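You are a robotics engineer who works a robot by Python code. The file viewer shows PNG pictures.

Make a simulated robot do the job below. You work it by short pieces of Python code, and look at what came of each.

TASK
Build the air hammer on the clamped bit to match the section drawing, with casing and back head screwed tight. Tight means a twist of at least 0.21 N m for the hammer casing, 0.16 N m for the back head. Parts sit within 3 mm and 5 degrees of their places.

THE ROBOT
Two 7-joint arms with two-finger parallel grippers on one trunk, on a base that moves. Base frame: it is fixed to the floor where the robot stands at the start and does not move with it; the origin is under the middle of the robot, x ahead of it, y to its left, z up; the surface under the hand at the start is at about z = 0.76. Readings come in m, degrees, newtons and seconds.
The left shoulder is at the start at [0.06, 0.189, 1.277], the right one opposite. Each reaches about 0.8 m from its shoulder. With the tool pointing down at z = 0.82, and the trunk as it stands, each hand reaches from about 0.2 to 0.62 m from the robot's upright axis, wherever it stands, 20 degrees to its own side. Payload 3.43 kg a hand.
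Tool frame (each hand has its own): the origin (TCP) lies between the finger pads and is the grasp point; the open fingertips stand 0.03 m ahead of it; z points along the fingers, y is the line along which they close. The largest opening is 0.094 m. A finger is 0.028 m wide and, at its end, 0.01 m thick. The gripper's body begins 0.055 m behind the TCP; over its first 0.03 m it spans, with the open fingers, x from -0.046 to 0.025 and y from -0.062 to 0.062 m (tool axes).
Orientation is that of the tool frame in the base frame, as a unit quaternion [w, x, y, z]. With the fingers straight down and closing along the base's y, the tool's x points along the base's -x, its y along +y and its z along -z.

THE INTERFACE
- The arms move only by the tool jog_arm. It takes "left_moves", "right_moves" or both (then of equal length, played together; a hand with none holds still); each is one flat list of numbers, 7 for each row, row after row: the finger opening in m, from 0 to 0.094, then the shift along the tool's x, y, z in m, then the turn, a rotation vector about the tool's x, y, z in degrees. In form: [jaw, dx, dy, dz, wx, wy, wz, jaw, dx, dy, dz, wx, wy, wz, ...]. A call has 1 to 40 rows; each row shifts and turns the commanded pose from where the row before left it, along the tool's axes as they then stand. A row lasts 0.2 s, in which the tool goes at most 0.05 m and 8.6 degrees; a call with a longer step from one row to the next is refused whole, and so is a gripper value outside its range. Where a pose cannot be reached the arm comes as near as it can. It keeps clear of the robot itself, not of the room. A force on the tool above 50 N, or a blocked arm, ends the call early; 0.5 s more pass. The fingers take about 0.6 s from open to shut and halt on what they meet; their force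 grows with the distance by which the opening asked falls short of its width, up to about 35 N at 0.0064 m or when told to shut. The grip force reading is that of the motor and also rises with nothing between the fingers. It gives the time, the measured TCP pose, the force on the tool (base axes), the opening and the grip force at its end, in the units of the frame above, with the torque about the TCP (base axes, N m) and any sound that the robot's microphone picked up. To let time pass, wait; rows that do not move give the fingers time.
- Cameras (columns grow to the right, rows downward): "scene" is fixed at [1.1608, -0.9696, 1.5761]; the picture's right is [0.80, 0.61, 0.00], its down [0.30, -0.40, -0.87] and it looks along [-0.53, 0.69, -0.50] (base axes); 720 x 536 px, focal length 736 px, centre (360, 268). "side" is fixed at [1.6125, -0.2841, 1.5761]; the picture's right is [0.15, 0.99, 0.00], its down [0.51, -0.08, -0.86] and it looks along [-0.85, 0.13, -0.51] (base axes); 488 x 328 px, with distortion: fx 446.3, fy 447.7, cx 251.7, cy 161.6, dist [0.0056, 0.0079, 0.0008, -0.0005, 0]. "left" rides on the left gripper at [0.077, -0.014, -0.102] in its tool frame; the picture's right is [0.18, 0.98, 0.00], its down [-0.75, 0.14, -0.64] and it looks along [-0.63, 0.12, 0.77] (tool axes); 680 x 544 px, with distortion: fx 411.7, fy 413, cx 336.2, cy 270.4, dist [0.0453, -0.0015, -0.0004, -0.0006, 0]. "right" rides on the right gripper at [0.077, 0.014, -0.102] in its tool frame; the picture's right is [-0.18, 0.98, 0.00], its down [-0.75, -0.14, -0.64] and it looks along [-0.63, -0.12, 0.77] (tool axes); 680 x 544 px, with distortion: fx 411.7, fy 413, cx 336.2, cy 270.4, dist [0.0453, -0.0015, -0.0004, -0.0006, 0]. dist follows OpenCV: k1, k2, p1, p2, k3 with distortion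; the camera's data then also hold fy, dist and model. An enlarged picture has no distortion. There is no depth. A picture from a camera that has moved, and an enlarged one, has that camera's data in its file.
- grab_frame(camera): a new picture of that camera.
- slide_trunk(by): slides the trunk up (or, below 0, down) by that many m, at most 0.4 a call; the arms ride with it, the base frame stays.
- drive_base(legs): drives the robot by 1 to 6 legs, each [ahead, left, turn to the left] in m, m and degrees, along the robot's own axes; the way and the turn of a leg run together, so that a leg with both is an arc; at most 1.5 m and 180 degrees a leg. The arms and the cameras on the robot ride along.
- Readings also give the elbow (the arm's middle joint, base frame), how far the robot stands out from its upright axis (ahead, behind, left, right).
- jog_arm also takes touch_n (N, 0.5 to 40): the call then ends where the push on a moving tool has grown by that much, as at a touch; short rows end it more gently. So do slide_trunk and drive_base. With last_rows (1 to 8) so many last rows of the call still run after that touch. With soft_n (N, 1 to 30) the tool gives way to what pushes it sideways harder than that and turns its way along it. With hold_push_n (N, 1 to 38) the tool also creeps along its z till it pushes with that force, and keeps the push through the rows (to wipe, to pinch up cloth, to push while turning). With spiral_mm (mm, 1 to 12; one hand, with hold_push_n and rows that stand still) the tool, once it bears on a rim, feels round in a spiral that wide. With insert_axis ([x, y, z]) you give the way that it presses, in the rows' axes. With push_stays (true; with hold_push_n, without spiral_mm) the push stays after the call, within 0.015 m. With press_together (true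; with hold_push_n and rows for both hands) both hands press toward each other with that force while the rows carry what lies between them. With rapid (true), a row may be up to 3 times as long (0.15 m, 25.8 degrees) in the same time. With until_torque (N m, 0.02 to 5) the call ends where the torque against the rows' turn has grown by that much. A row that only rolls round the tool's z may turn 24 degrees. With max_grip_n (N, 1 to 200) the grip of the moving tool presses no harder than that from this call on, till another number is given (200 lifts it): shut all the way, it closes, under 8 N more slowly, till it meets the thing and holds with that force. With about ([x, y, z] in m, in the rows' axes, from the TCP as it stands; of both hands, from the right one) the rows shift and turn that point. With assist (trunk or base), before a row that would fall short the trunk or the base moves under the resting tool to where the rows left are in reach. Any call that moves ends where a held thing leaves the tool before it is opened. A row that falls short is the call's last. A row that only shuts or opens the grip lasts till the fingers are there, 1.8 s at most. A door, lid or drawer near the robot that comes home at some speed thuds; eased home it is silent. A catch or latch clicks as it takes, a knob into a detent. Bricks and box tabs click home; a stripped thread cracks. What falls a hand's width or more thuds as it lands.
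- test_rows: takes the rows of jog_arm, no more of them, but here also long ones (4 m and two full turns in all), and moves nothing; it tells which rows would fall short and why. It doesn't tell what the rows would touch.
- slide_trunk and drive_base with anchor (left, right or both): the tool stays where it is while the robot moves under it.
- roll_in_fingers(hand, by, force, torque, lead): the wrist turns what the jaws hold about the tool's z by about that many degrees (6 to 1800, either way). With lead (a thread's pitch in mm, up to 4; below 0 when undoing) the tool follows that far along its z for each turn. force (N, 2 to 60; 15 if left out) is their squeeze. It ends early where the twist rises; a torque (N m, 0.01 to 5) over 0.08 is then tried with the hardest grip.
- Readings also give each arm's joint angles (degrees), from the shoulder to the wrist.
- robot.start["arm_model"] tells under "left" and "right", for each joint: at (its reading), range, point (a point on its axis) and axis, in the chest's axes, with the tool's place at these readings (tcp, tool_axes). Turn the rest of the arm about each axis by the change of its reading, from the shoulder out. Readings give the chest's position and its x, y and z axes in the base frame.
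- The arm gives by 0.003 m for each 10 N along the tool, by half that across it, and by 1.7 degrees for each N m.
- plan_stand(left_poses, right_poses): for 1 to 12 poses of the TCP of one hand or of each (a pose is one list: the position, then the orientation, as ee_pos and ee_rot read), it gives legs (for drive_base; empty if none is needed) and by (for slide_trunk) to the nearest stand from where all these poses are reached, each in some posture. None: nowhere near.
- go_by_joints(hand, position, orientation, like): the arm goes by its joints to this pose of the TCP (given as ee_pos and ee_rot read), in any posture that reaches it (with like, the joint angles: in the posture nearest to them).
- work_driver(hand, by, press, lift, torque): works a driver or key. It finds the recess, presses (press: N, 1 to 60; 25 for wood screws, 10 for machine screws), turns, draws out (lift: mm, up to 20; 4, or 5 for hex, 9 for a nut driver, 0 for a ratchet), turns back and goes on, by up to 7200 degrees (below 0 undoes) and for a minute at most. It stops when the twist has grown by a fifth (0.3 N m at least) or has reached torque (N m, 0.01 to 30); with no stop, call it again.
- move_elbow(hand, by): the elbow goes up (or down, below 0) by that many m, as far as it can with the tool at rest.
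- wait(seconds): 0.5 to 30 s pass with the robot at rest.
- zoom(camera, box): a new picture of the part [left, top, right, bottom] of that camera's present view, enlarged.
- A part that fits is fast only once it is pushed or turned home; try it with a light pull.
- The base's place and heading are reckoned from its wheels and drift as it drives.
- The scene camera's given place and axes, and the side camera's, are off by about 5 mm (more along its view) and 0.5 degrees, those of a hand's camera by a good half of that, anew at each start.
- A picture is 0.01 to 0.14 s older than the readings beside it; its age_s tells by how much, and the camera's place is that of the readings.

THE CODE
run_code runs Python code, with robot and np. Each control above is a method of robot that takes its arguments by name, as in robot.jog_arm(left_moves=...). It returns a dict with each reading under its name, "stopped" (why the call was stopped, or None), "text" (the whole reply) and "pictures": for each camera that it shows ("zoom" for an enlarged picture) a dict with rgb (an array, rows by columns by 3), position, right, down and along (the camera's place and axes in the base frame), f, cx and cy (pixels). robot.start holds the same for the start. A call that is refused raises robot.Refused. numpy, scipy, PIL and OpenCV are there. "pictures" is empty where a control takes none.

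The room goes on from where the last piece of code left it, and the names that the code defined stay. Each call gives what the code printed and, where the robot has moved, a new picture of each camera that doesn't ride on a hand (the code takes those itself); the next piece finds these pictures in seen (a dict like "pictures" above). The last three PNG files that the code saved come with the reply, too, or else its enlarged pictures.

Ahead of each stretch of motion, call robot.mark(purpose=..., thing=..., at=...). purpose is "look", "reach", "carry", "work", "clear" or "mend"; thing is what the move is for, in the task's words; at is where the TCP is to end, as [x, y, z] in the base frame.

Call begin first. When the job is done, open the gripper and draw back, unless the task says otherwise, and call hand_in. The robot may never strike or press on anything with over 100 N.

Request:
begin()

```text
The code runs in /workdir/runs/start0.
time_s: 0.0
left_ee_pos: [0.3965, 0.1213, 1.1758]
left_ee_rot: [-0.002, 0.0, 1.0, 0.001]
left_force: [0.0, 0.5, 0.0]
left_ft_torque: [0.0, 0.05, 0.03]
left_grip_width: 0.0939
left_grip_force: 0.1
left_joint angles: [-11.5, 13.7, 11.4, 113.4, 0.0, 41.6, 11.5]
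left_elbow: [0.1937, 0.1638, 1.5607]
right_ee_pos: [0.3256, -0.1282, 1.1528]
right_ee_rot: [-0.001, 0.0, 1.0, 0.001]
right_force: [0.3, 0.2, -0.8]
right_ft_torque: [0.02, -0.03, -0.01]
right_grip_width: 0.0939
right_grip_force: 0.2
right_joint angles: [-12.9, 4.2, 17.2, 127.5, 0.0, 31.2, 12.9]
right_elbow: [0.1611, -0.1667, 1.5727]
trunk travel left (down, up): [-0.849, 0.141]
robot x, y, heading: [0.0003, -0.002, -0.0]
stands out: [0.445, 0.23, 0.266, 0.267]
chest position: [0.0006, 0.0002, 1.2771]
chest axes: [[1.0, 0.0, -0.0011], [0.0, 1.0, 0.0], [0.0011, 0.0, 1.0]]
at 0 s; pictures: scene, side
```

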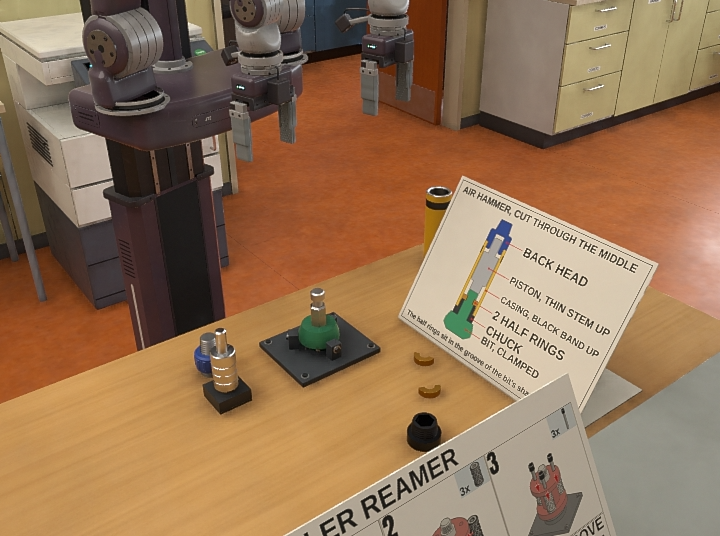

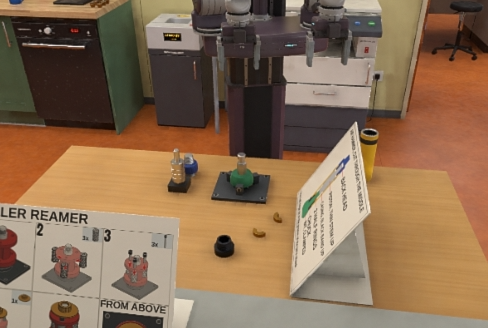

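```python
from PIL import Image
import json
def save(p,name):
    Image.fromarray(p['rgb']).save(name)
def zoom(cam,box,name):
    r=robot.zoom(camera=cam,box=box)
    p=r['pictures']['zoom']; save(p,name); return p
z1=zoom('scene',[390,165,670,420],'z1.png')
z2=zoom('scene',[180,270,400,430],'z2.png')
z3=zoom('scene',[430,205,540,350],'z3.png')
print({k:(v if k!='rgb' else v.shape) for k,v in z1.items()})
print(robot.start.keys())
print(robot.start['arm_model'])
```

```text
{'position': array([ 1.1608, -0.9696,  1.5761]), 'right': array([0.7951, 0.6065, 0.    ]), 'down': array([ 0.3033, -0.3977, -0.8659]), 'along': array([-0.5252,  0.6885, -0.5001]), 'f': 1547.7, 'cx': 2.7, 'cy': 216.5, 'age_s': 0.114, 'rgb': (536, 720, 3)}
dict_keys(['stopped', 'text', 'time_s', 'left_ee_pos', 'left_ee_rot', 'left_force', 'left_ft_torque', 'left_grip_width', 'left_grip_force', 'left_joint angles', 'left_elbow', 'right_ee_pos', 'right_ee_rot', 'right_force', 'right_ft_torque', 'right_grip_width', 'right_grip_force', 'right_joint angles', 'right_elbow', 'trunk travel left (down, up)', 'robot x, y, heading', 'stands out', 'chest position', 'chest axes', 'pictures', 'arm_model'])
{'left': {'at': [-11.48, 13.69, 11.36, 113.38, 0.0, 41.56, 11.48], 'range': [[-129.0, 129.0], [-18.0, 155.0], [-26.0, 95.0], [2.0, 147.0], [-164.0, 164.0], [-115.0, 55.0], [-172.0, 172.0]], 'point': [[0.0587, 0.1889, -0.0995], [0.0586, 0.1889, 0.0005], [0.0952, 0.1814, 0.1548], [0.1918, 0.1618, 0.284], [0.2735, 0.1452, 0.2424], [0.3933, 0.1209, 0.1049], [0.3933, 0.1209, 0.0349]], 'axis': [[-0.0011, 0.0, 1.0], [0.199, 0.98, 0.0002], [0.199, 0.98, 0.0002], [0.199, 0.98, 0.0002], [-0.6511, 0.1321, 0.7474], [0.199, 0.98, 0.0002], [-0.0012, 0.0, 1.0]], 'slides': [False, False, False, False, False, False, False], 'tcp':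 [0.3935, 0.1209, -0.1001], 'tool_axes': [[-1.0, 0.0, -0.0012], [0.0, 1.0, 0.0], [0.0012, 0.0, -1.0]]}, 'right': {'at': [-12.86, 4.21, 17.17, 127.47, -0.01, 31.15, 12.86], 'range': [[-129.0, 129.0], [-18.0, 155.0], [-26.0, 95.0], [2.0, 147.0], [-164.0, 164.0], [-115.0, 55.0], [-172.0, 172.0]], 'point': [[0.0587, -0.1888, -0.0995], [0.0586, -0.1888, 0.0005], [0.0698, -0.1862, 0.1588], [0.1576, -0.1661, 0.2941], [0.2302, -0.1496, 0.238], [0.3231, -0.1284, 0.0807], [0.3232, -0.1284, 0.0107]], 'axis': [[0.0011, 0.0, -1.0], [-0.2225, 0.9749, -0.0003], [-0.2225, 0.9749, -0.0003], [-0.2225, 0.9749, -0.0003], [0.5052, 0.1151, -0.8553], [-0.2226, 0.9749, -0.0003], [0.0011, -0.0001, -1.0]], 'slides': [False, False, False, False, False, False, False], 'tcp': [0.3234, -0.1284, -0.1243], 'tool_axes': [[-1.0, 0.0, -0.0011], [0.0, 1.0, -0.0001], [0.0011, -0.0001, -1.0]]}}
at 0 s; pictures: z1.png, z2.png, z3.png
```

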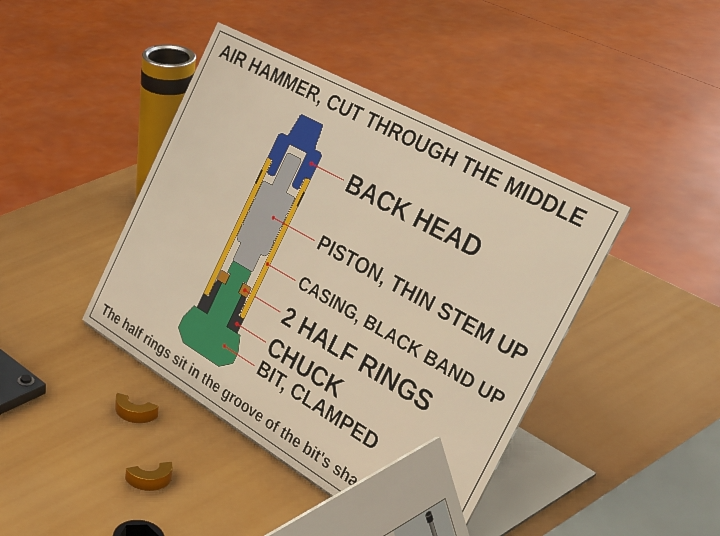

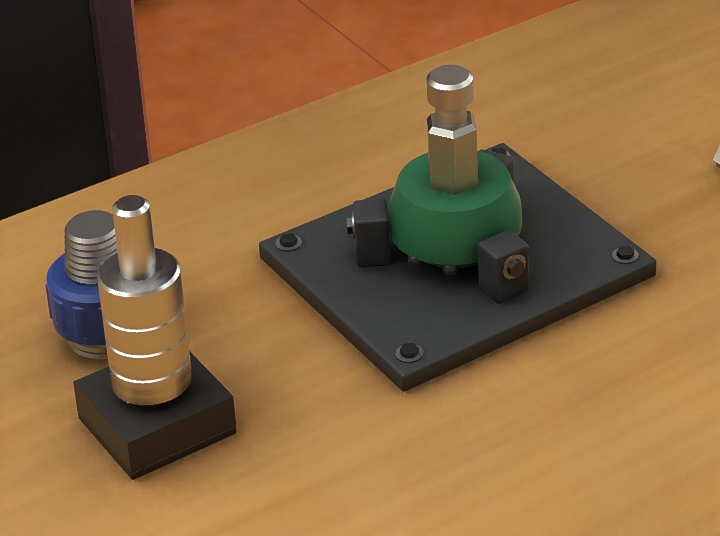

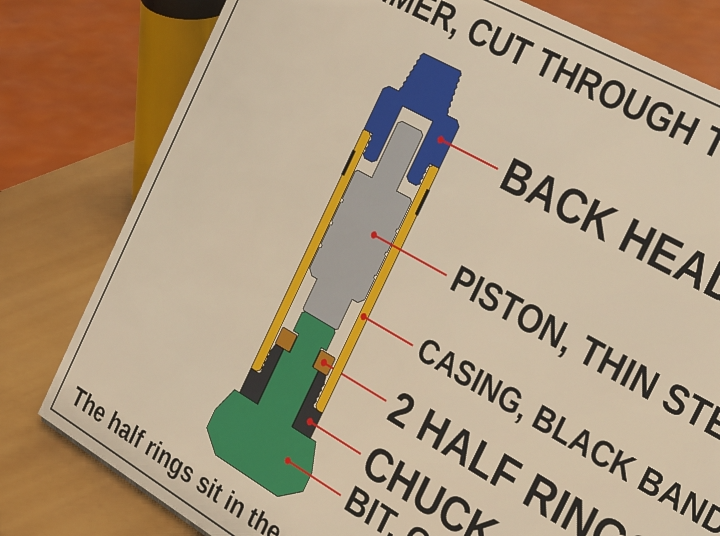

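```python
L0=robot.grab_frame(camera='left')['pictures']['left']; save(L0,'L0.png')
R0=robot.grab_frame(camera='right')['pictures']['right']; save(R0,'R0.png')
z4=zoom('scene',[380,335,480,460],'z4.png')
for p in (L0,R0): print({k:(v if k!='rgb' else v.shape) for k,v in p.items()})
```

```text
{'position': array([0.3194, 0.1065, 1.2771]), 'right': array([-0.1836,  0.983 , -0.    ]), 'down': array([0.7546, 0.141 , 0.6409]), 'along': array([ 0.63  ,  0.1176, -0.7677]), 'f': 411.7, 'cx': 336.2, 'cy': 270.4, 'fy': 413.0, 'dist': array([ 0.0453, -0.0015, -0.0004, -0.0006,  0.    ]), 'model': 'radial', 'age_s': 0.111, 'rgb': (544, 680, 3)}
{'position': array([ 0.2494, -0.1154,  1.2531]), 'right': array([ 0.185 ,  0.9827, -0.0017]), 'down': array([ 0.7554, -0.1411,  0.6398]), 'along': array([ 0.6286, -0.1197, -0.7685]), 'f': 411.7, 'cx': 336.2, 'cy': 270.4, 'fy': 413.0, 'dist': array([ 0.0453, -0.0015, -0.0004, -0.0006,  0.    ]), 'model': 'radial', 'age_s': 0.114, 'rgb': (544, 680, 3)}
at 0 s; pictures: L0.png, R0.png, z4.png
```

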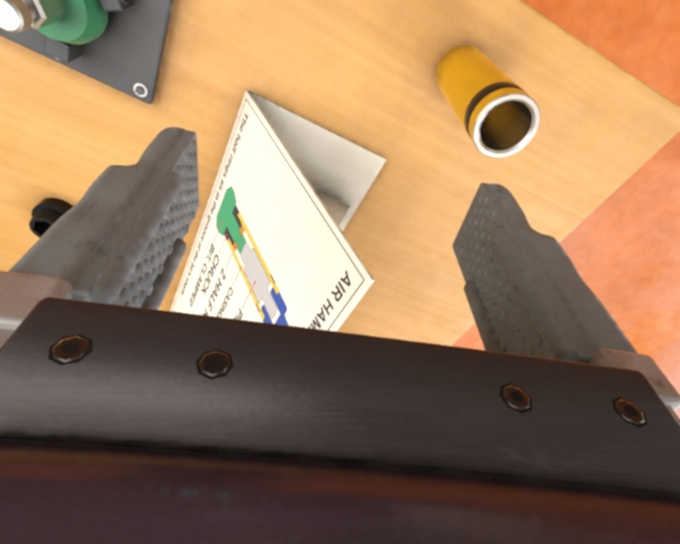

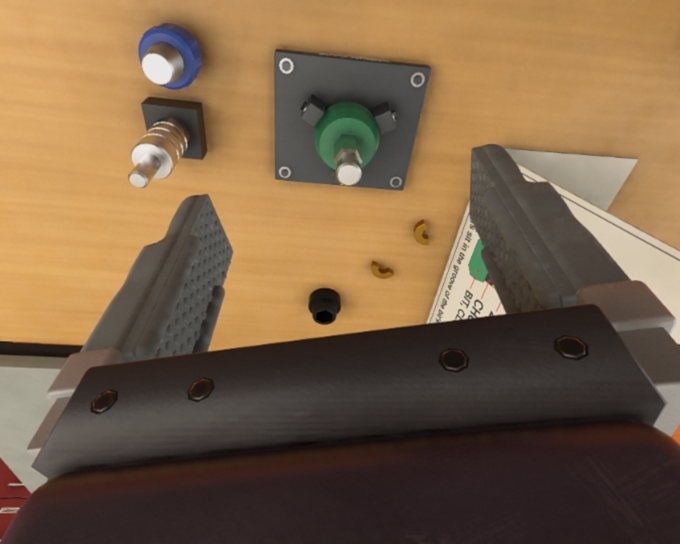

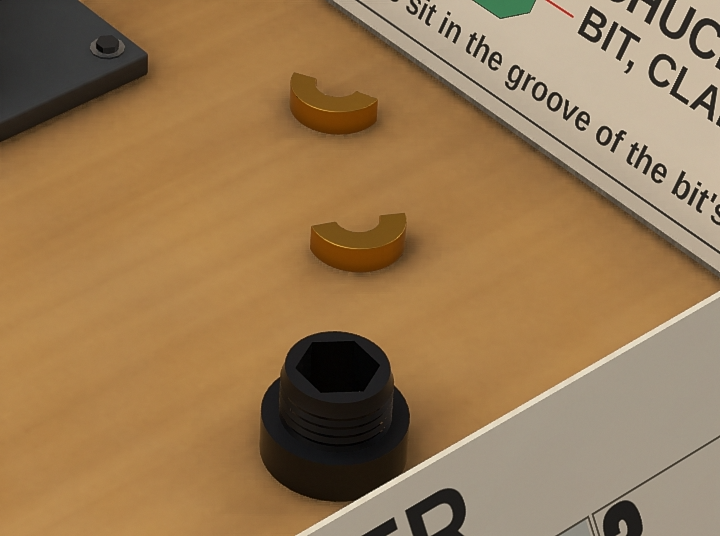

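```python
Zs_bit=zoom('scene',[280,275,360,365],'a.png')
Zd_bit=zoom('side',[215,145,265,205],'b.png')
Zr_bit=zoom('right',[295,95,405,195],'c.png')
```

```text
at 0 s; pictures: a.png, b.png, c.png
```

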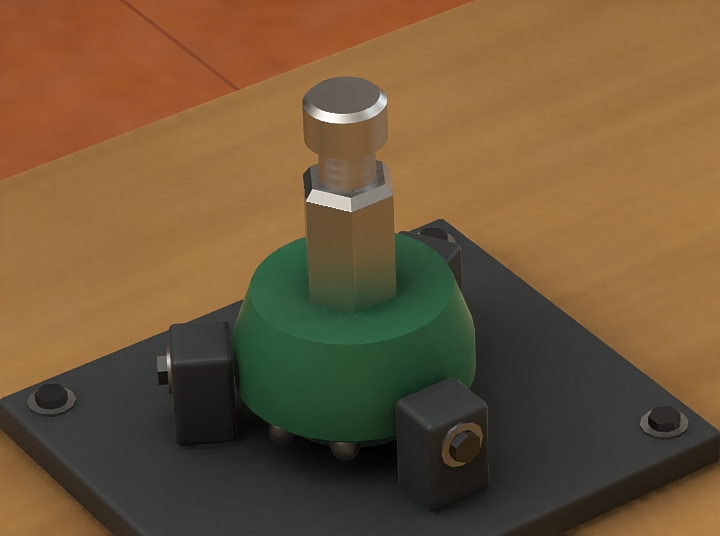

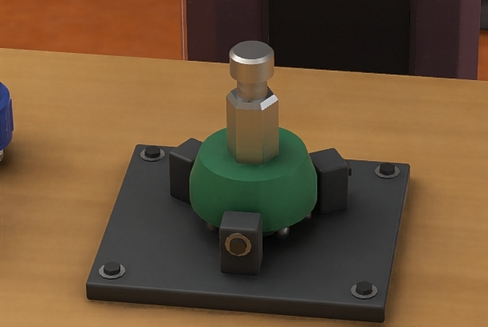

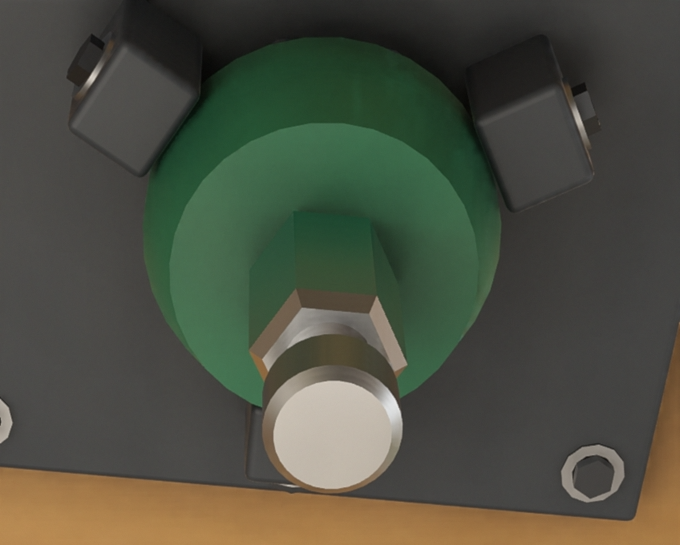

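```python
Zd_ch=zoom('side',[205,205,295,265],'a.png')
Zr_ch=zoom('right',[295,210,455,330],'b.png')
Zs_ch=zoom('scene',[395,405,455,455],'c.png')
```

```text
at 0 s; pictures: a.png, b.png, c.png
```

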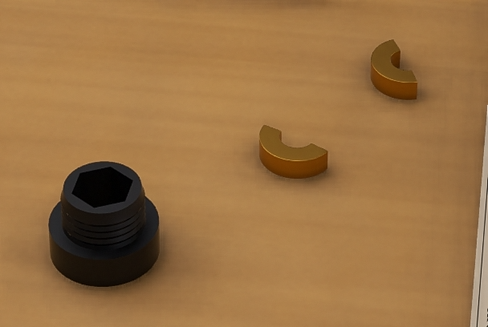

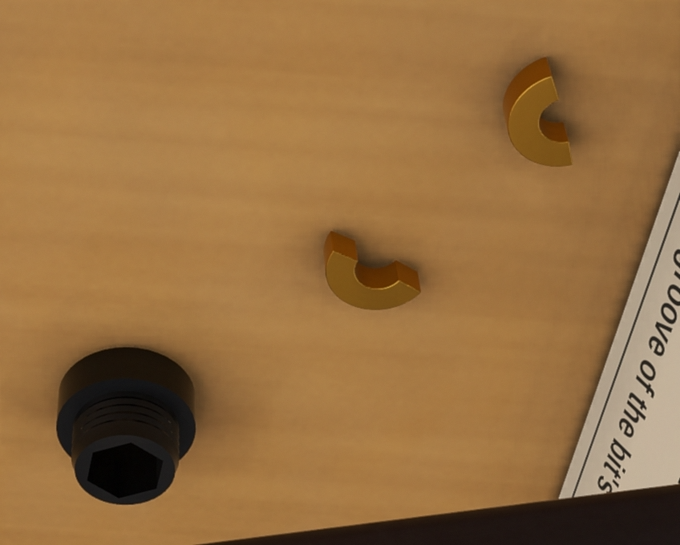

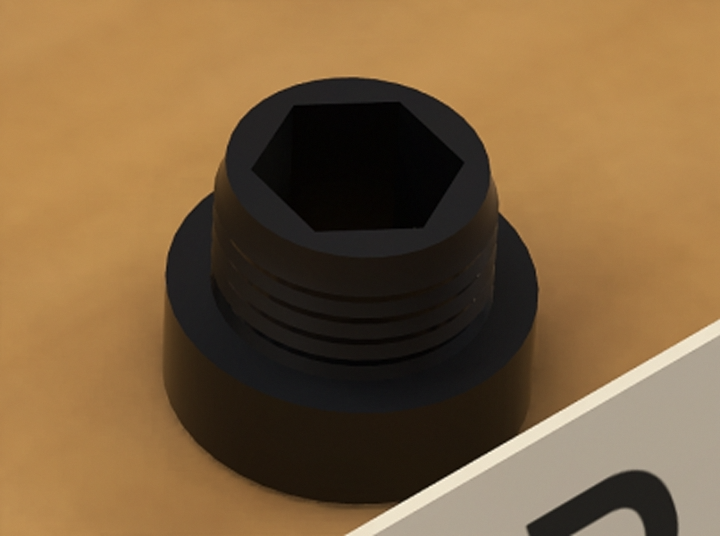

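```python
Zd_p=zoom('side',[155,140,215,200],'a.png')
Zr_p=zoom('right',[100,10,240,200],'b.png')
Zs_p=zoom('scene',[180,320,270,420],'c.png')
```

```text
at 0 s; pictures: a.png, b.png, c.png
```

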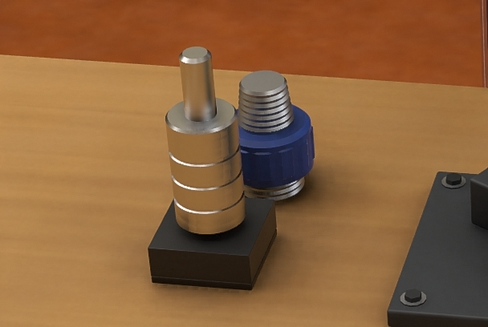

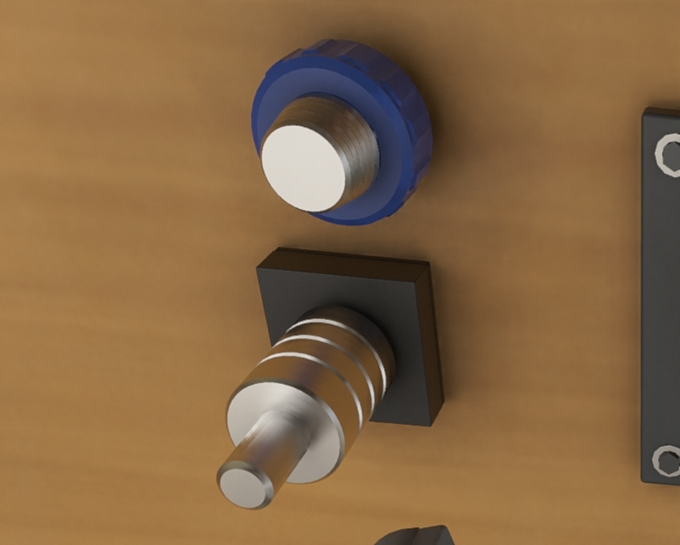

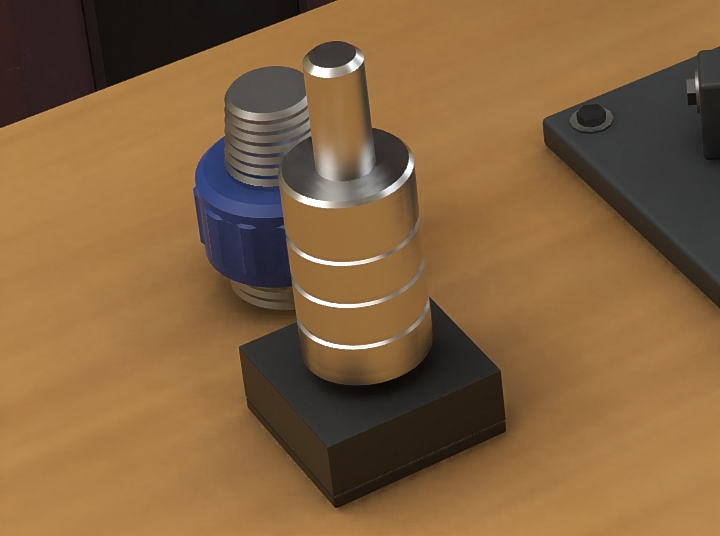

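```python
Zd_c=zoom('side',[335,120,405,190],'a.png')
Zl_c=zoom('left',[420,35,560,170],'b.png')
Zs_c=zoom('scene',[400,175,480,265],'c.png')
```

```text
at 0 s; pictures: a.png, b.png, c.png
```

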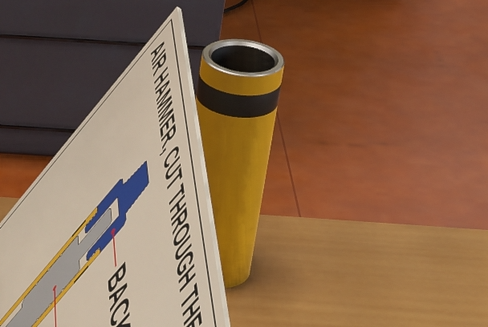

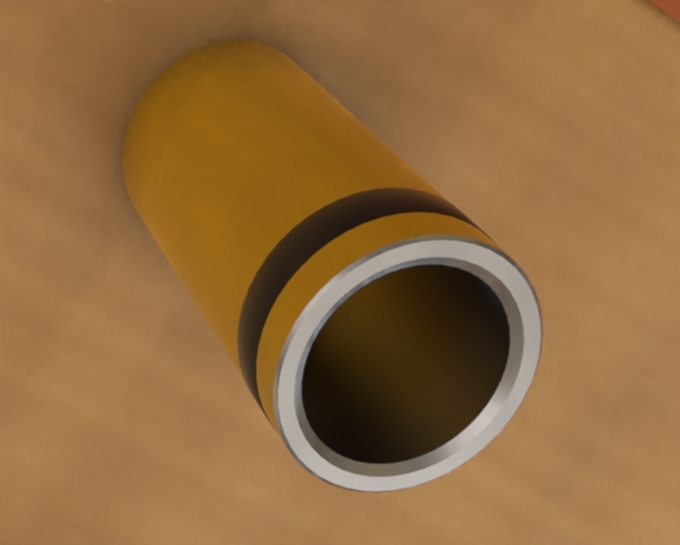

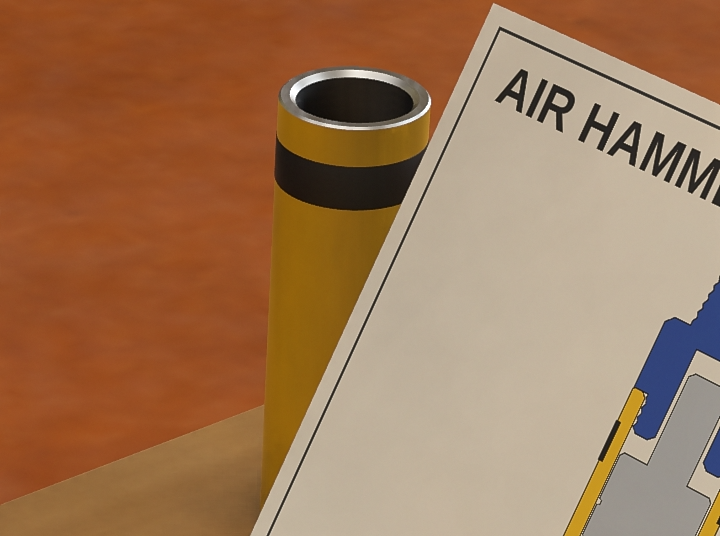

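```python
Zl_b=zoom('left',[0,0,180,144],'a.png')
Zl_s=zoom('left',[160,80,400,340],'b.png')
Zr_pl=zoom('right',[265,40,445,200],'c.png')
```

```text
at 0 s; pictures: a.png, b.png, c.png
```

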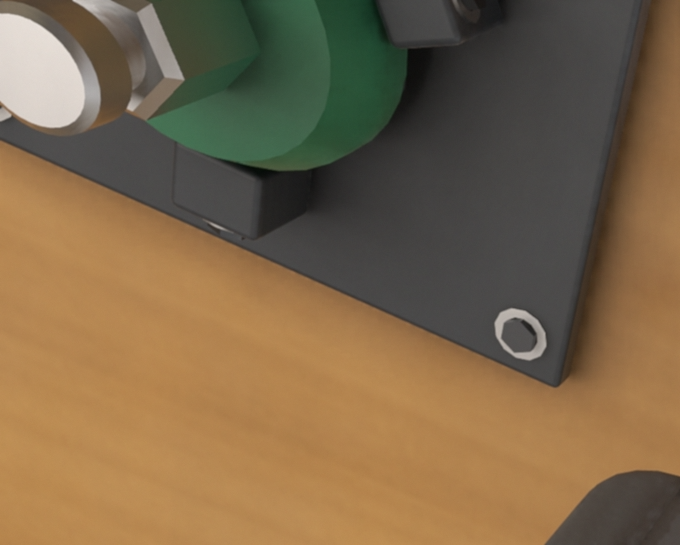

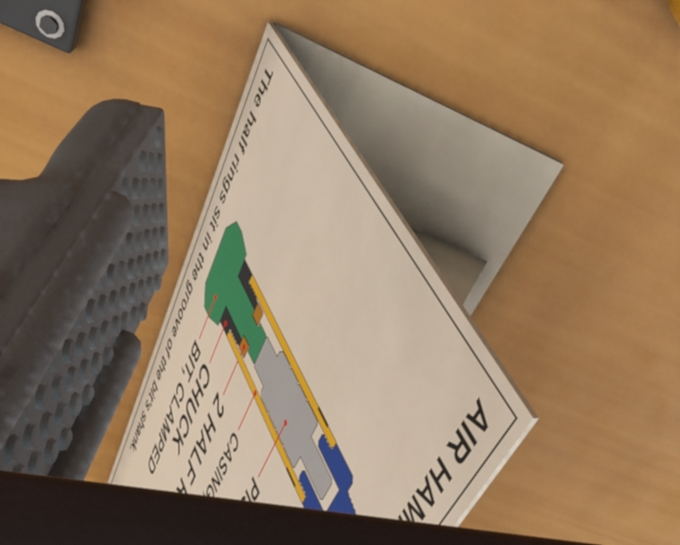

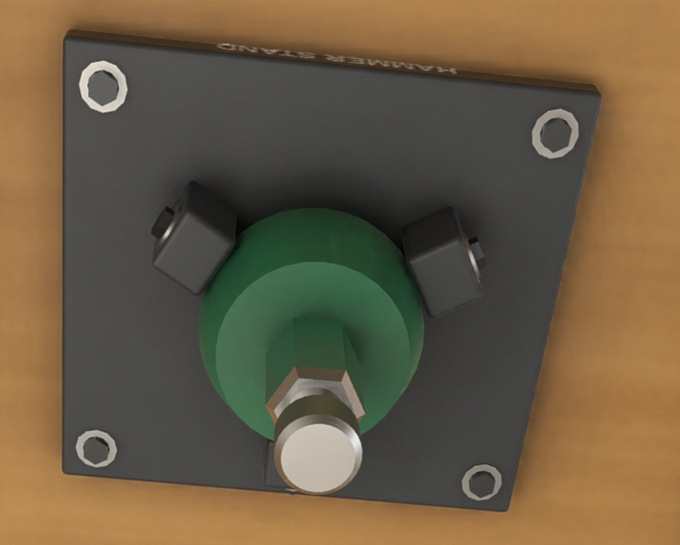

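```python
import cv2
from scipy.spatial.transform import Rotation as Rot
from scipy.optimize import least_squares
np.set_printoptions(precision=4,suppress=True,linewidth=160)
for p,c in [(z1,'scene'),(z2,'scene'),(z3,'scene'),(z4,'scene'),(Zs_bit,'scene'),(Zs_ch,'scene'),(Zs_p,'scene'),(Zs_c,'scene'),
            (Zd_bit,'side'),(Zd_ch,'side'),(Zd_p,'side'),(Zd_c,'side'),(Zr_bit,'right'),(Zr_ch,'right'),(Zr_p,'right'),(Zr_pl,'right'),(R0,'right'),
            (Zl_b,'left'),(Zl_s,'left'),(Zl_c,'left'),(L0,'left')]: p['cam']=c
def zoom(cam,box,name=None):
    r=robot.zoom(camera=cam,box=[int(round(b)) for b in box])
    p=r['pictures']['zoom']; p['cam']=cam
    if name: save(p,name)
    return p
def grab(cam,name=None):
    p=robot.grab_frame(camera=cam)['pictures'][cam]; p['cam']=cam
    if name: save(p,name)
    return p
CORR={c:np.zeros(6) for c in ['scene','side','left','right']}  # in camera axes: dpos, drot
def campose(p,corr=None):
    R=np.array([p['right'],p['down'],p['along']],float).T
    U,_,Vt=np.linalg.svd(R); R=U@Vt
    c=(corr or CORR)[p['cam']]
    return np.array(p['position'])+R@c[:3], R@Rot.from_rotvec(c[3:]).as_matrix()
def proj(p,X,corr=None):
    C,R=campose(p,corr); Y=(np.atleast_2d(X)-C)@R
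    x=Y[:,0]/Y[:,2]; y=Y[:,1]/Y[:,2]
    if 'dist' in p:
        k1,k2,p1,p2,k3=p['dist']; r2=x*x+y*y; s=1+k1*r2+k2*r2**2
        x,y=x*s+2*p1*x*y+p2*(r2+2*x*x), y*s+p1*(r2+2*y*y)+2*p2*x*y
    o=np.c_[p['f']*x+p['cx'],p.get('fy',p['f'])*y+p['cy']]
    return o if np.ndim(X)>1 else o[0]
def ray(p,uv,corr=None):
    C,R=campose(p,corr)
    if 'dist' in p:
        K=np.array([[p['f'],0,p['cx']],[0,p['fy'],p['cy']],[0,0,1]])
        x,y=cv2.undistortPoints(np.array([[uv]],float),K,np.array(p['dist']))[0,0]
    else: x=(uv[0]-p['cx'])/p['f']; y=(uv[1]-p['cy'])/p.get('fy',p['f'])
    d=R@np.array([x,y,1]); return C,d/np.linalg.norm(d)
def onz(p,uv,z):
    C,d=ray(p,uv); return C+d*(z-C[2])/d[2]
def tri(obs):
    A=np.zeros((3,3));b=np.zeros(3)
    for p,uv in obs:
        C,d=ray(p,uv); M=np.eye(3)-np.outer(d,d); A+=M;b+=M@C
    return np.linalg.solve(A,b)
OBS={
'bit':[(Zs_bit,(345,96)),(Zd_bit,(251.5,50)),(Zr_bit,(332.5,434.5)),(Zl_b,(33,70))],
'chuck':[(Zs_ch,(358,166.5)),(Zd_ch,(102,186.5)),(Zr_ch,(125.5,470))],
'piston':[(Zs_p,(333,54)),(Zd_p,(195.5,52)),(Zr_p,(243,488))],
'head':[(Zd_p,(262.5,82)),(Zr_p,(303,168))],
'casing':[(Zs_c,(355,98)),(Zd_c,(243,57)),(Zl_c,(409,365))],
'b_nn':[(Zs_bit,(51,393)),(Zd_bit,(152.5,151)),(Zr_pl,(103,90))],
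'b_np':[(Zd_bit,(387,168)),(Zr_pl,(556,137))],
'b_pn':[(z2,(409,350)),(Zd_bit,(112,268)),(Zr_pl,(96,452))],
'b_pp':[(Zs_bit,(664,416)),(Zd_bit,(364,286.5)),(Zr_pl,(482,485.5)),(Zl_b,(519,336))],
'r1a':[(z4,(293,73)),(Zd_ch,(393,40)),(Zr_ch,(552.5,76))],
'r1b':[(z4,(377.5,97)),(Zd_ch,(417,82)),(Zr_ch,(572,164))],
'r2a':[(z4,(311,228)),(Zd_ch,(264,125)),(Zr_ch,(330,250))],
'r2b':[(z4,(405.5,213)),(Zd_ch,(327.5,151.5)),(Zr_ch,(420.5,291))],
'sTL':[(Zs_c,(499.5,28)),(Zd_c,(173,19)),(Zl_s,(517,418))],
'sBL':[(z3,(51,410)),(Zl_s,(269,39))],
'sP':[(z3,(374,235)),(Zl_s,(285.5,423))],
'sB':[(z3,(288,461)),(Zl_s,(215,298))],
}
def bundle(OBS,verbose=True):
    cams=list(CORR); names=list(OBS)
    x0=np.r_[np.concatenate([CORR[c] for c in cams]),np.concatenate([tri(OBS[n]) for n in names])]
    def res(x):
        corr={c:x[6*i:6*i+6] for i,c in enumerate(cams)}; r=[]
        for j,n in enumerate(names):
            X=x[24+3*j:27+3*j]
            for p,uv in OBS[n]:
                d=np.linalg.norm(X-p['position']); sig=np.hypot(1.0,0.00012*p['f']/d)
                r+=list((proj(p,X,corr)-uv)/sig)
        for c in cams:
            s=1 if c in('scene','side') else 0.55
            r+=list(corr[c][:3]/(np.array([.004,.004,.006])*s))+list(corr[c][3:]/(np.radians(.4)*s))
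        return np.array(r)
    s=least_squares(res,x0,loss='soft_l1',f_scale=2,x_scale=1e-3)
    cov=np.linalg.inv(s.jac.T@s.jac); sd=np.sqrt(np.diag(cov))
    for i,c in enumerate(cams):
        CORR[c]=s.x[6*i:6*i+6]
        if verbose: print(c,CORR[c][:3]*1e3,np.degrees(CORR[c][3:]),'sd',sd[6*i:6*i+3]*1e3,np.degrees(sd[6*i+3:6*i+6]))
    P={}
    for j,n in enumerate(names):
        P[n]=s.x[24+3*j:27+3*j]
        if verbose: print(n,P[n],'sd',np.round(sd[24+3*j:27+3*j]*1e3,1),[tuple(np.round(proj(p,P[n])-uv,1).tolist()) for p,uv in OBS[n]])
    return P
P=bundle(OBS)
print({k:(v if k!='rgb' else v.shape) for k,v in Zr_bit.items()})
```

```text
scene [-0.9845  1.3838  3.1464] [-0.1485  0.0554  0.3563] sd [2.8407 3.0823 4.209 ] [0.153  0.131  0.1653]
side [1.4792 1.284  0.3307] [-0.1485  0.0335 -0.0508] sd [2.8968 3.1984 4.3535] [0.1605 0.1227 0.1722]
left [0.0611 1.8408 4.7602] [ 0.0645 -0.0782  0.036 ] sd [1.8047 1.756  3.0244] [0.165  0.1722 0.1422]
right [-1.3109 -0.8598 -7.4326] [-0.2376  0.2054 -0.079 ] sd [1.769  1.7468 3.0346] [0.1638 0.1583 0.14  ]
bit [ 0.4322 -0.138   0.8871] sd [2.5 1.8 2.7] [(-0.3, -0.2), (0.7, 0.1), (-0.3, -0.2), (0.0, 0.3)]
chuck [ 0.7144 -0.2219  0.799 ] sd [2.7 2.1 2.8] [(-0.0, -0.1), (0.5, 0.3), (-0.4, 0.0)]
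piston [ 0.3962 -0.3359  0.8996] sd [2.5 2.  2.7] [(-0.1, -0.0), (-0.2, -0.0), (0.2, 0.0)]
head [ 0.3205 -0.3013  0.8338] sd [2.7 2.1 3. ] [(-0.3, -0.1), (0.2, -0.0)]
casing [0.4265 0.2715 0.9288] sd [2.6 2.3 3.3] [(-1.0, -0.0), (0.3, 0.7), (0.1, 0.4)]
b_nn [ 0.3528 -0.1904  0.7753] sd [2.7 2.  3.1] [(0.6, 0.1), (-0.0, -0.4), (-0.4, -0.3)]
b_np [ 0.3926 -0.052   0.7751] sd [2.7 2.  3.2] [(0.1, -0.0), (-0.1, -0.0)]
b_pn [ 0.4722 -0.2248  0.7745] sd [2.6 2.  2.9] [(0.5, -0.2), (-0.3, 0.0), (-0.1, -0.2)]
b_pp [ 0.5116 -0.0863  0.775 ] sd [2.6 2.  3. ] [(-0.1, -0.1), (0.1, 0.3), (0.2, 0.2), (-0.0, -0.2)]
r1a [ 0.5845 -0.0518  0.7708] sd [2.7 2.  3. ] [(1.1, -0.4), (0.4, -0.3), (-1.0, -0.6)]
r1b [ 0.6223 -0.0465  0.7712] sd [2.7 2.  3. ] [(-0.5, 1.1), (0.3, -0.8), (0.4, 0.4)]
r2a [ 0.6457 -0.133   0.7705] sd [2.7 2.  2.9] [(-0.6, -0.1), (-1.2, 0.6), (1.3, 0.3)]
r2b [ 0.671  -0.1032  0.7706] sd [2.7 2.  2.9] [(-0.7, 0.5), (0.4, -0.1), (0.3, 0.4)]
sTL [0.5381 0.1705 1.0194] sd [2.5 1.9 2.8] [(0.6, -0.2), (-0.8, -0.2), (0.1, -0.4)]
sBL [0.4987 0.0319 0.7698] sd [2.7 2.1 3.2] [(0.6, -0.1), (-0.3, -0.5)]
sP [0.6553 0.0719 0.9124] sd [2.6 2.  2.8] [(0.1, -0.0), (-0.0, -0.1)]
sB [0.6501 0.0121 0.8114] sd [2.7 2.1 3. ] [(0.2, -0.1), (-0.1, -0.2)]
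{'position': array([ 0.2494, -0.1154,  1.2531]), 'right': array([ 0.185 ,  0.9827, -0.0017]), 'down': array([ 0.7554, -0.1411,  0.6398]), 'along': array([ 0.6286, -0.1197, -0.7685]), 'f': 2280.8, 'cx': 263.7, 'cy': 960.6, 'age_s': 0.114, 'rgb': (545, 680, 3), 'cam': 'right'}
at 0 s; pictures: none, as the robot has not moved
```

```python
pts=np.array([P[k] for k in ['sTL','sBL','sP','sB']])
c=pts.mean(0); n=np.linalg.svd(pts-c)[2][2]
up=P['sTL']-P['sBL']; up/=np.linalg.norm(up)
rt=np.cross(up,n); rt*=np.sign(rt[0]); print(n,up,rt,(pts-c)@n)
za=zoom('scene',[435,280,495,345]); zb=zoom('scene',[465,215,525,285]); zc=zoom('scene',[450,245,510,315])
S=6000
def rect(p,o,u,v,w,h,S):
    g=np.stack(np.meshgrid(np.arange(int(w*S))/S,np.arange(int(h*S))/S),-1)
    X=o+g[...,:1]*u+g[...,1:]*v
    uv=proj(p,X.reshape(-1,3)).reshape(g.shape).astype(np.float32)
    return cv2.remap(p['rgb'],uv[...,0],uv[...,1],cv2.INTER_CUBIC)
o=P['sP']-0.045*rt+0.105*up
im=None
for p in (za,zb,zc):
    a=rect(p,o,rt,-up,0.09,0.25,S)
    im=a if im is None else np.where(cv2.erode((im.sum(2)>0).astype(np.uint8),np.ones((9,9)))[...,None]>0,im,a)
Image.fromarray(im[:760]).save('a.png');Image.fromarray(im[740:]).save('b.png')
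def onplane(p,uv,c,n):
    C,d=ray(p,uv); return C+d*((c-C)@n)/(d@n)
print(onplane(z1,(218,23),c,n),onplane(z1,(627,209),c,n),onplane(z1,(82,319),c,n))
```

```text
[-0.2444 -0.8307  0.5002] [0.1369 0.4807 0.8661] [ 0.9599 -0.2801  0.0038] [ 0.0001 -0.0001 -0.0002  0.0002]
[0.5328 0.175  1.0241] [0.9354 0.0565 1.024 ] [0.4902 0.0313 0.7646]
at 0 s; pictures: a.png, b.png
```

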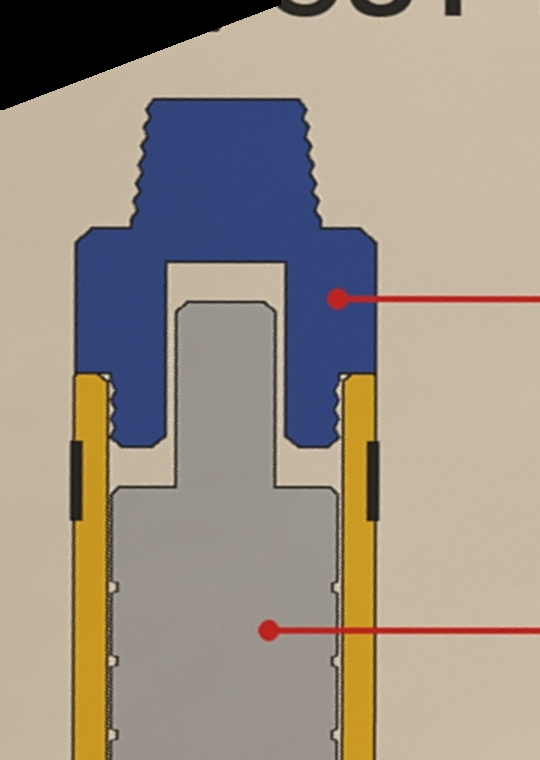

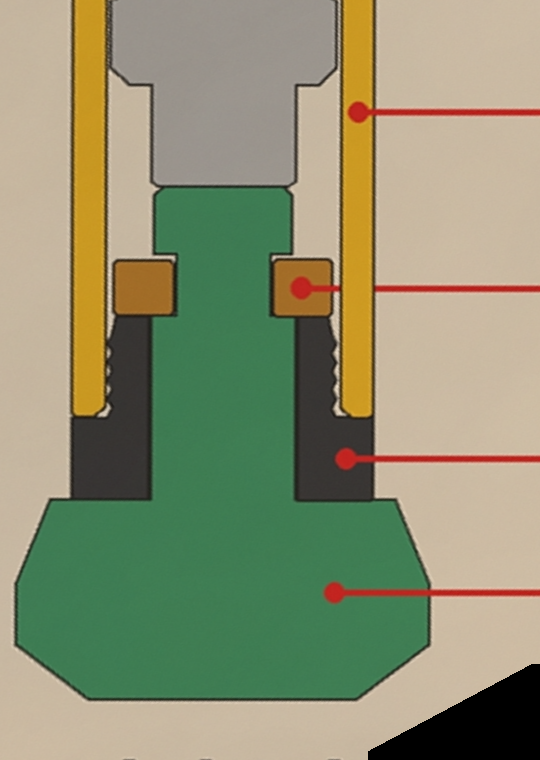

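```python
Zs_h=zoom('scene',[215,40,335,170],'a.png'); Zd_h=zoom('side',[200,0,370,90],'b.png'); Zs_hl=zoom('scene',[335,10,445,125],'c.png')
S0=robot.start['pictures']['scene']; S0['cam']='scene'; D0=robot.start['pictures']['side']; D0['cam']='side'
print(onz(S0,(0,402),.76),onz(S0,(423,245),.76),onz(D0,(72,146),.76),onz(D0,(446,171),.76))
print('column',tri([(S0,(210,178)),(D0,(283,85))]))
def Rdown(yaw): return Rot.from_euler('z',yaw,degrees=True)*Rot.from_quat([0,1,0,0])
def q(R): x=R.as_quat(); return [float(x[3]),float(x[0]),float(x[1]),float(x[2])]
def pose(p,yaw): return [float(a) for a in p]+q(Rdown(yaw))
print(robot.plan_stand(right_poses=[pose([.714,-.222,.795],0),pose([.714,-.222,.88],0),pose([.665,-.125,.79],0),pose([.432,-.138,.95],0),pose([.432,-.138,.85],0)])['text'])
print(robot.plan_stand(right_poses=[pose([.714,-.222,.795],0),pose([.714,-.222,.88],0),pose([.665,-.125,.79],0),pose([.432,-.138,.95],0),pose([.432,-.138,.85],0),pose([.32,-.30,.81],0),pose([.396,-.336,.91],0),pose([.432,-.138,1.18],0)],left_poses=[pose([.4265,.2715,.92],0),pose([.432,-.138,1.08],0),pose([.432,-.138,.99],0)])['text'])
```

```text
[ 0.0959 -0.573   0.76  ] [0.3643 0.3173 0.76  ] [ 0.0603 -0.7333  0.76  ] [0.4292 0.5675 0.76  ]
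column [-0.1034  0.1042  0.8871]
legs: [[0.225, 0.15, 0.0]]
by: -0.2
legs: [[0.225, 0.15, 0.0]]
by: 0.0
at 0 s; pictures: scene, side, a.png, b.png, c.png
```

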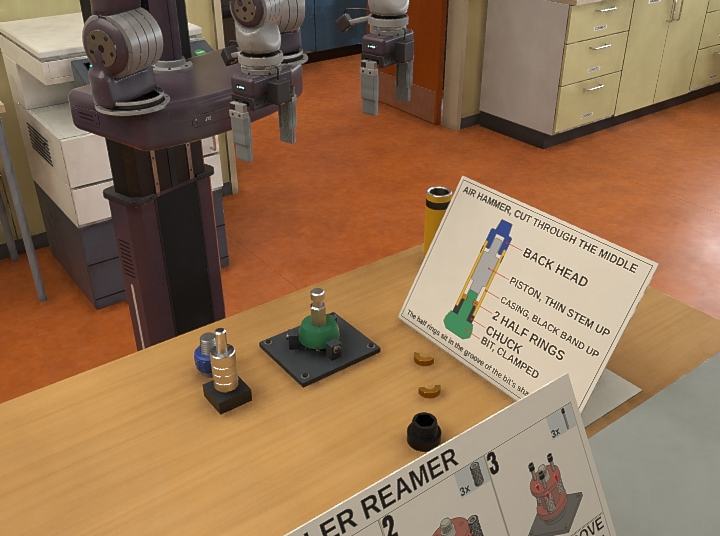

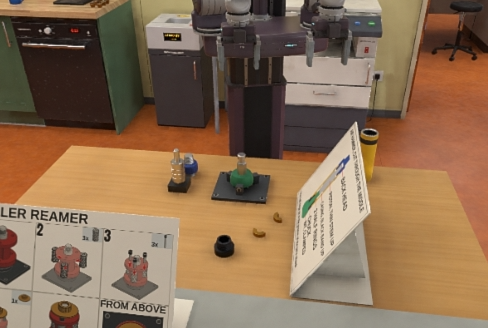

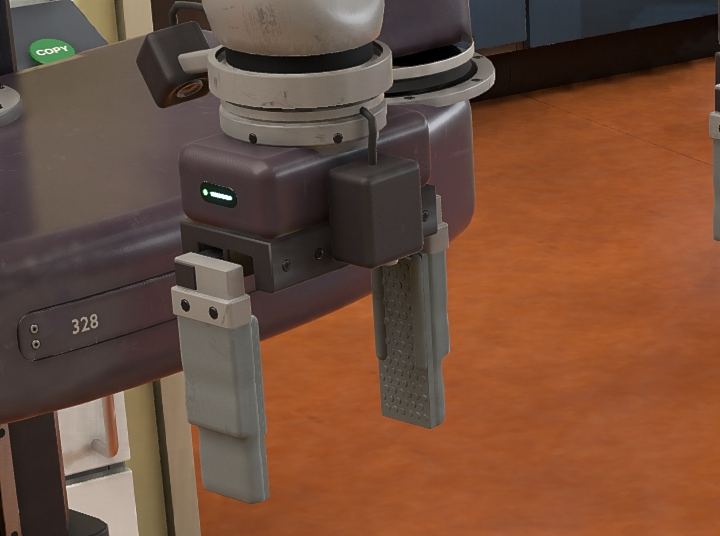

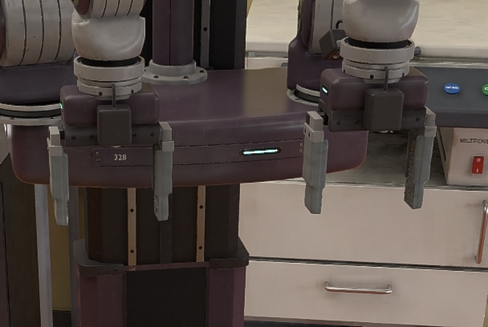

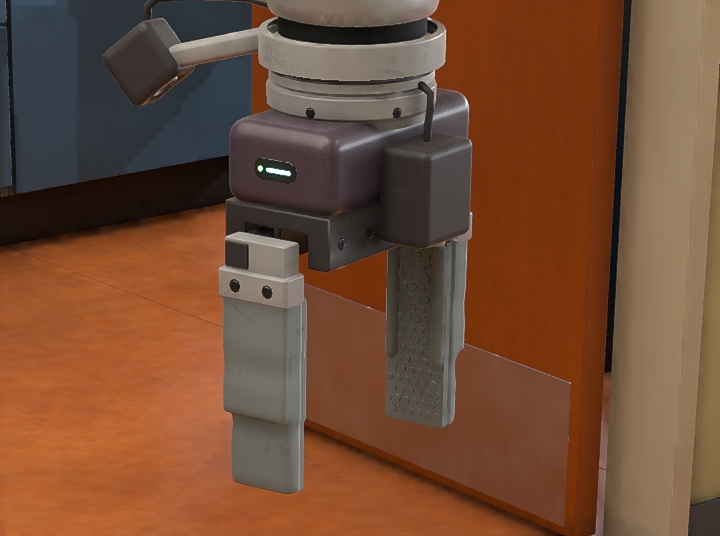

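```python
Zr_f1=zoom('right',[140,180,260,290],'a.png'); Zr_f2=zoom('right',[445,130,565,240],'b.png')
Zd_f=zoom('side',[205,35,275,80],'c.png')
print('328',tri([(Zs_h,(86,323)),(Zd_h,(122,159))]))
def state(r,h):
    p=np.array(r[h+'_ee_pos']); w=r[h+'_ee_rot']; return p,Rot.from_quat([w[1],w[2],w[3],w[0]])
pR,RR=state(robot.start,'right'); pL,RL=state(robot.start,'left')
print(robot.start['right_ee_pos'],robot.start['right_ee_rot'],robot.start['right_joint angles'])
for sx in(-1,1):
  for sy in(-1,1):
    t=[sx*.013,sy*.047,.03]
    X=pR+RR.apply(t); print(t,proj(Zr_f1 if sy<0 else Zr_f2,X),proj(Zs_h,X),proj(Zd_f,X),'L',proj(Zs_hl,pL+RL.apply(t)),proj(Zd_h,pL+RL.apply(t)))
print(RR.inv().apply(R0['position']-pR),RL.inv().apply(L0['position']-pL))
```

```text
328 [ 0.1463 -0.095   1.1319]
[0.3256, -0.1282, 1.1528] [-0.001, 0.0, 1.0, 0.001] [-12.9, 4.2, 17.2, 127.5, 0.0, 31.2, 12.9]
[-0.013, -0.047, 0.03] [516.4857 356.5523] [272.9843 495.1945] [134.2567 254.809 ] L [307.5191 489.2108] [323.1283 214.2156]
[-0.013, 0.047, 0.03] [165.0636 429.2628] [431.2476 426.6325] [351.8224 243.671 ] L [443.538  428.3457] [413.2581 209.5784]
[0.013, -0.047, 0.03] [400.3754  86.2664] [226.0846 480.5918] [128.563  234.4983] L [253.4678 476.2269] [316.4466 205.7146]
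[0.013, 0.047, 0.03] [173.1195 117.088 ] [385.0341 413.4944] [342.6579 223.7167] L [390.6599 416.5478] [405.1352 201.2305]
[ 0.0764  0.013  -0.1001] [ 0.0775 -0.0146 -0.101 ]
at 0 s; pictures: a.png, b.png, c.png
```

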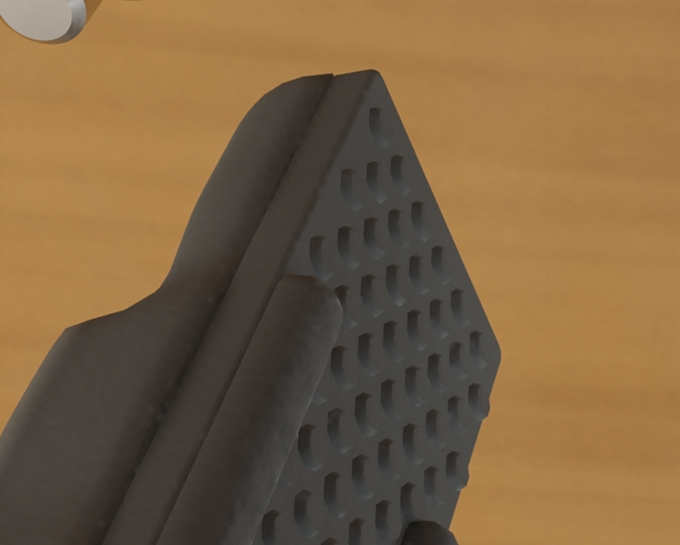

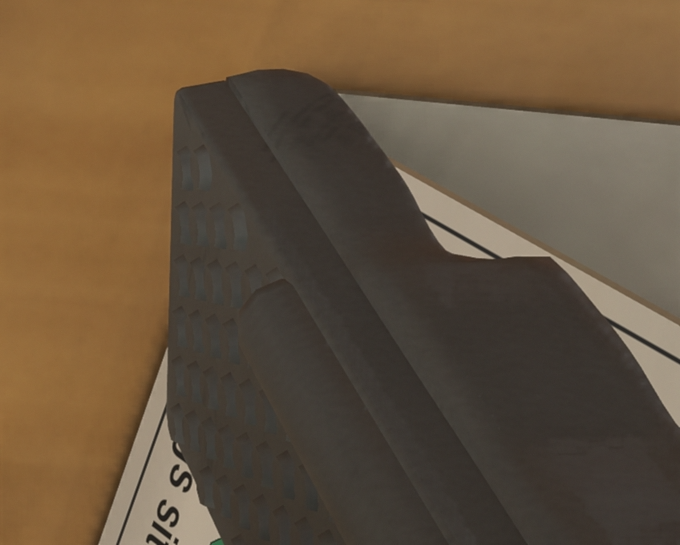

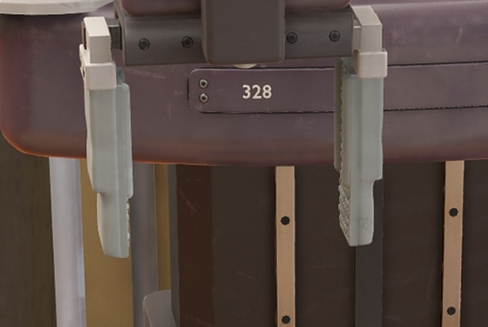

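```python
Zl_f1=zoom('left',[120,115,240,225],'a.png'); Zl_f2=zoom('left',[425,165,545,275],'b.png')
Zr_r=zoom('right',[362,212,442,285],'c.png')
```

```text
at 0 s; pictures: a.png, b.png, c.png
```

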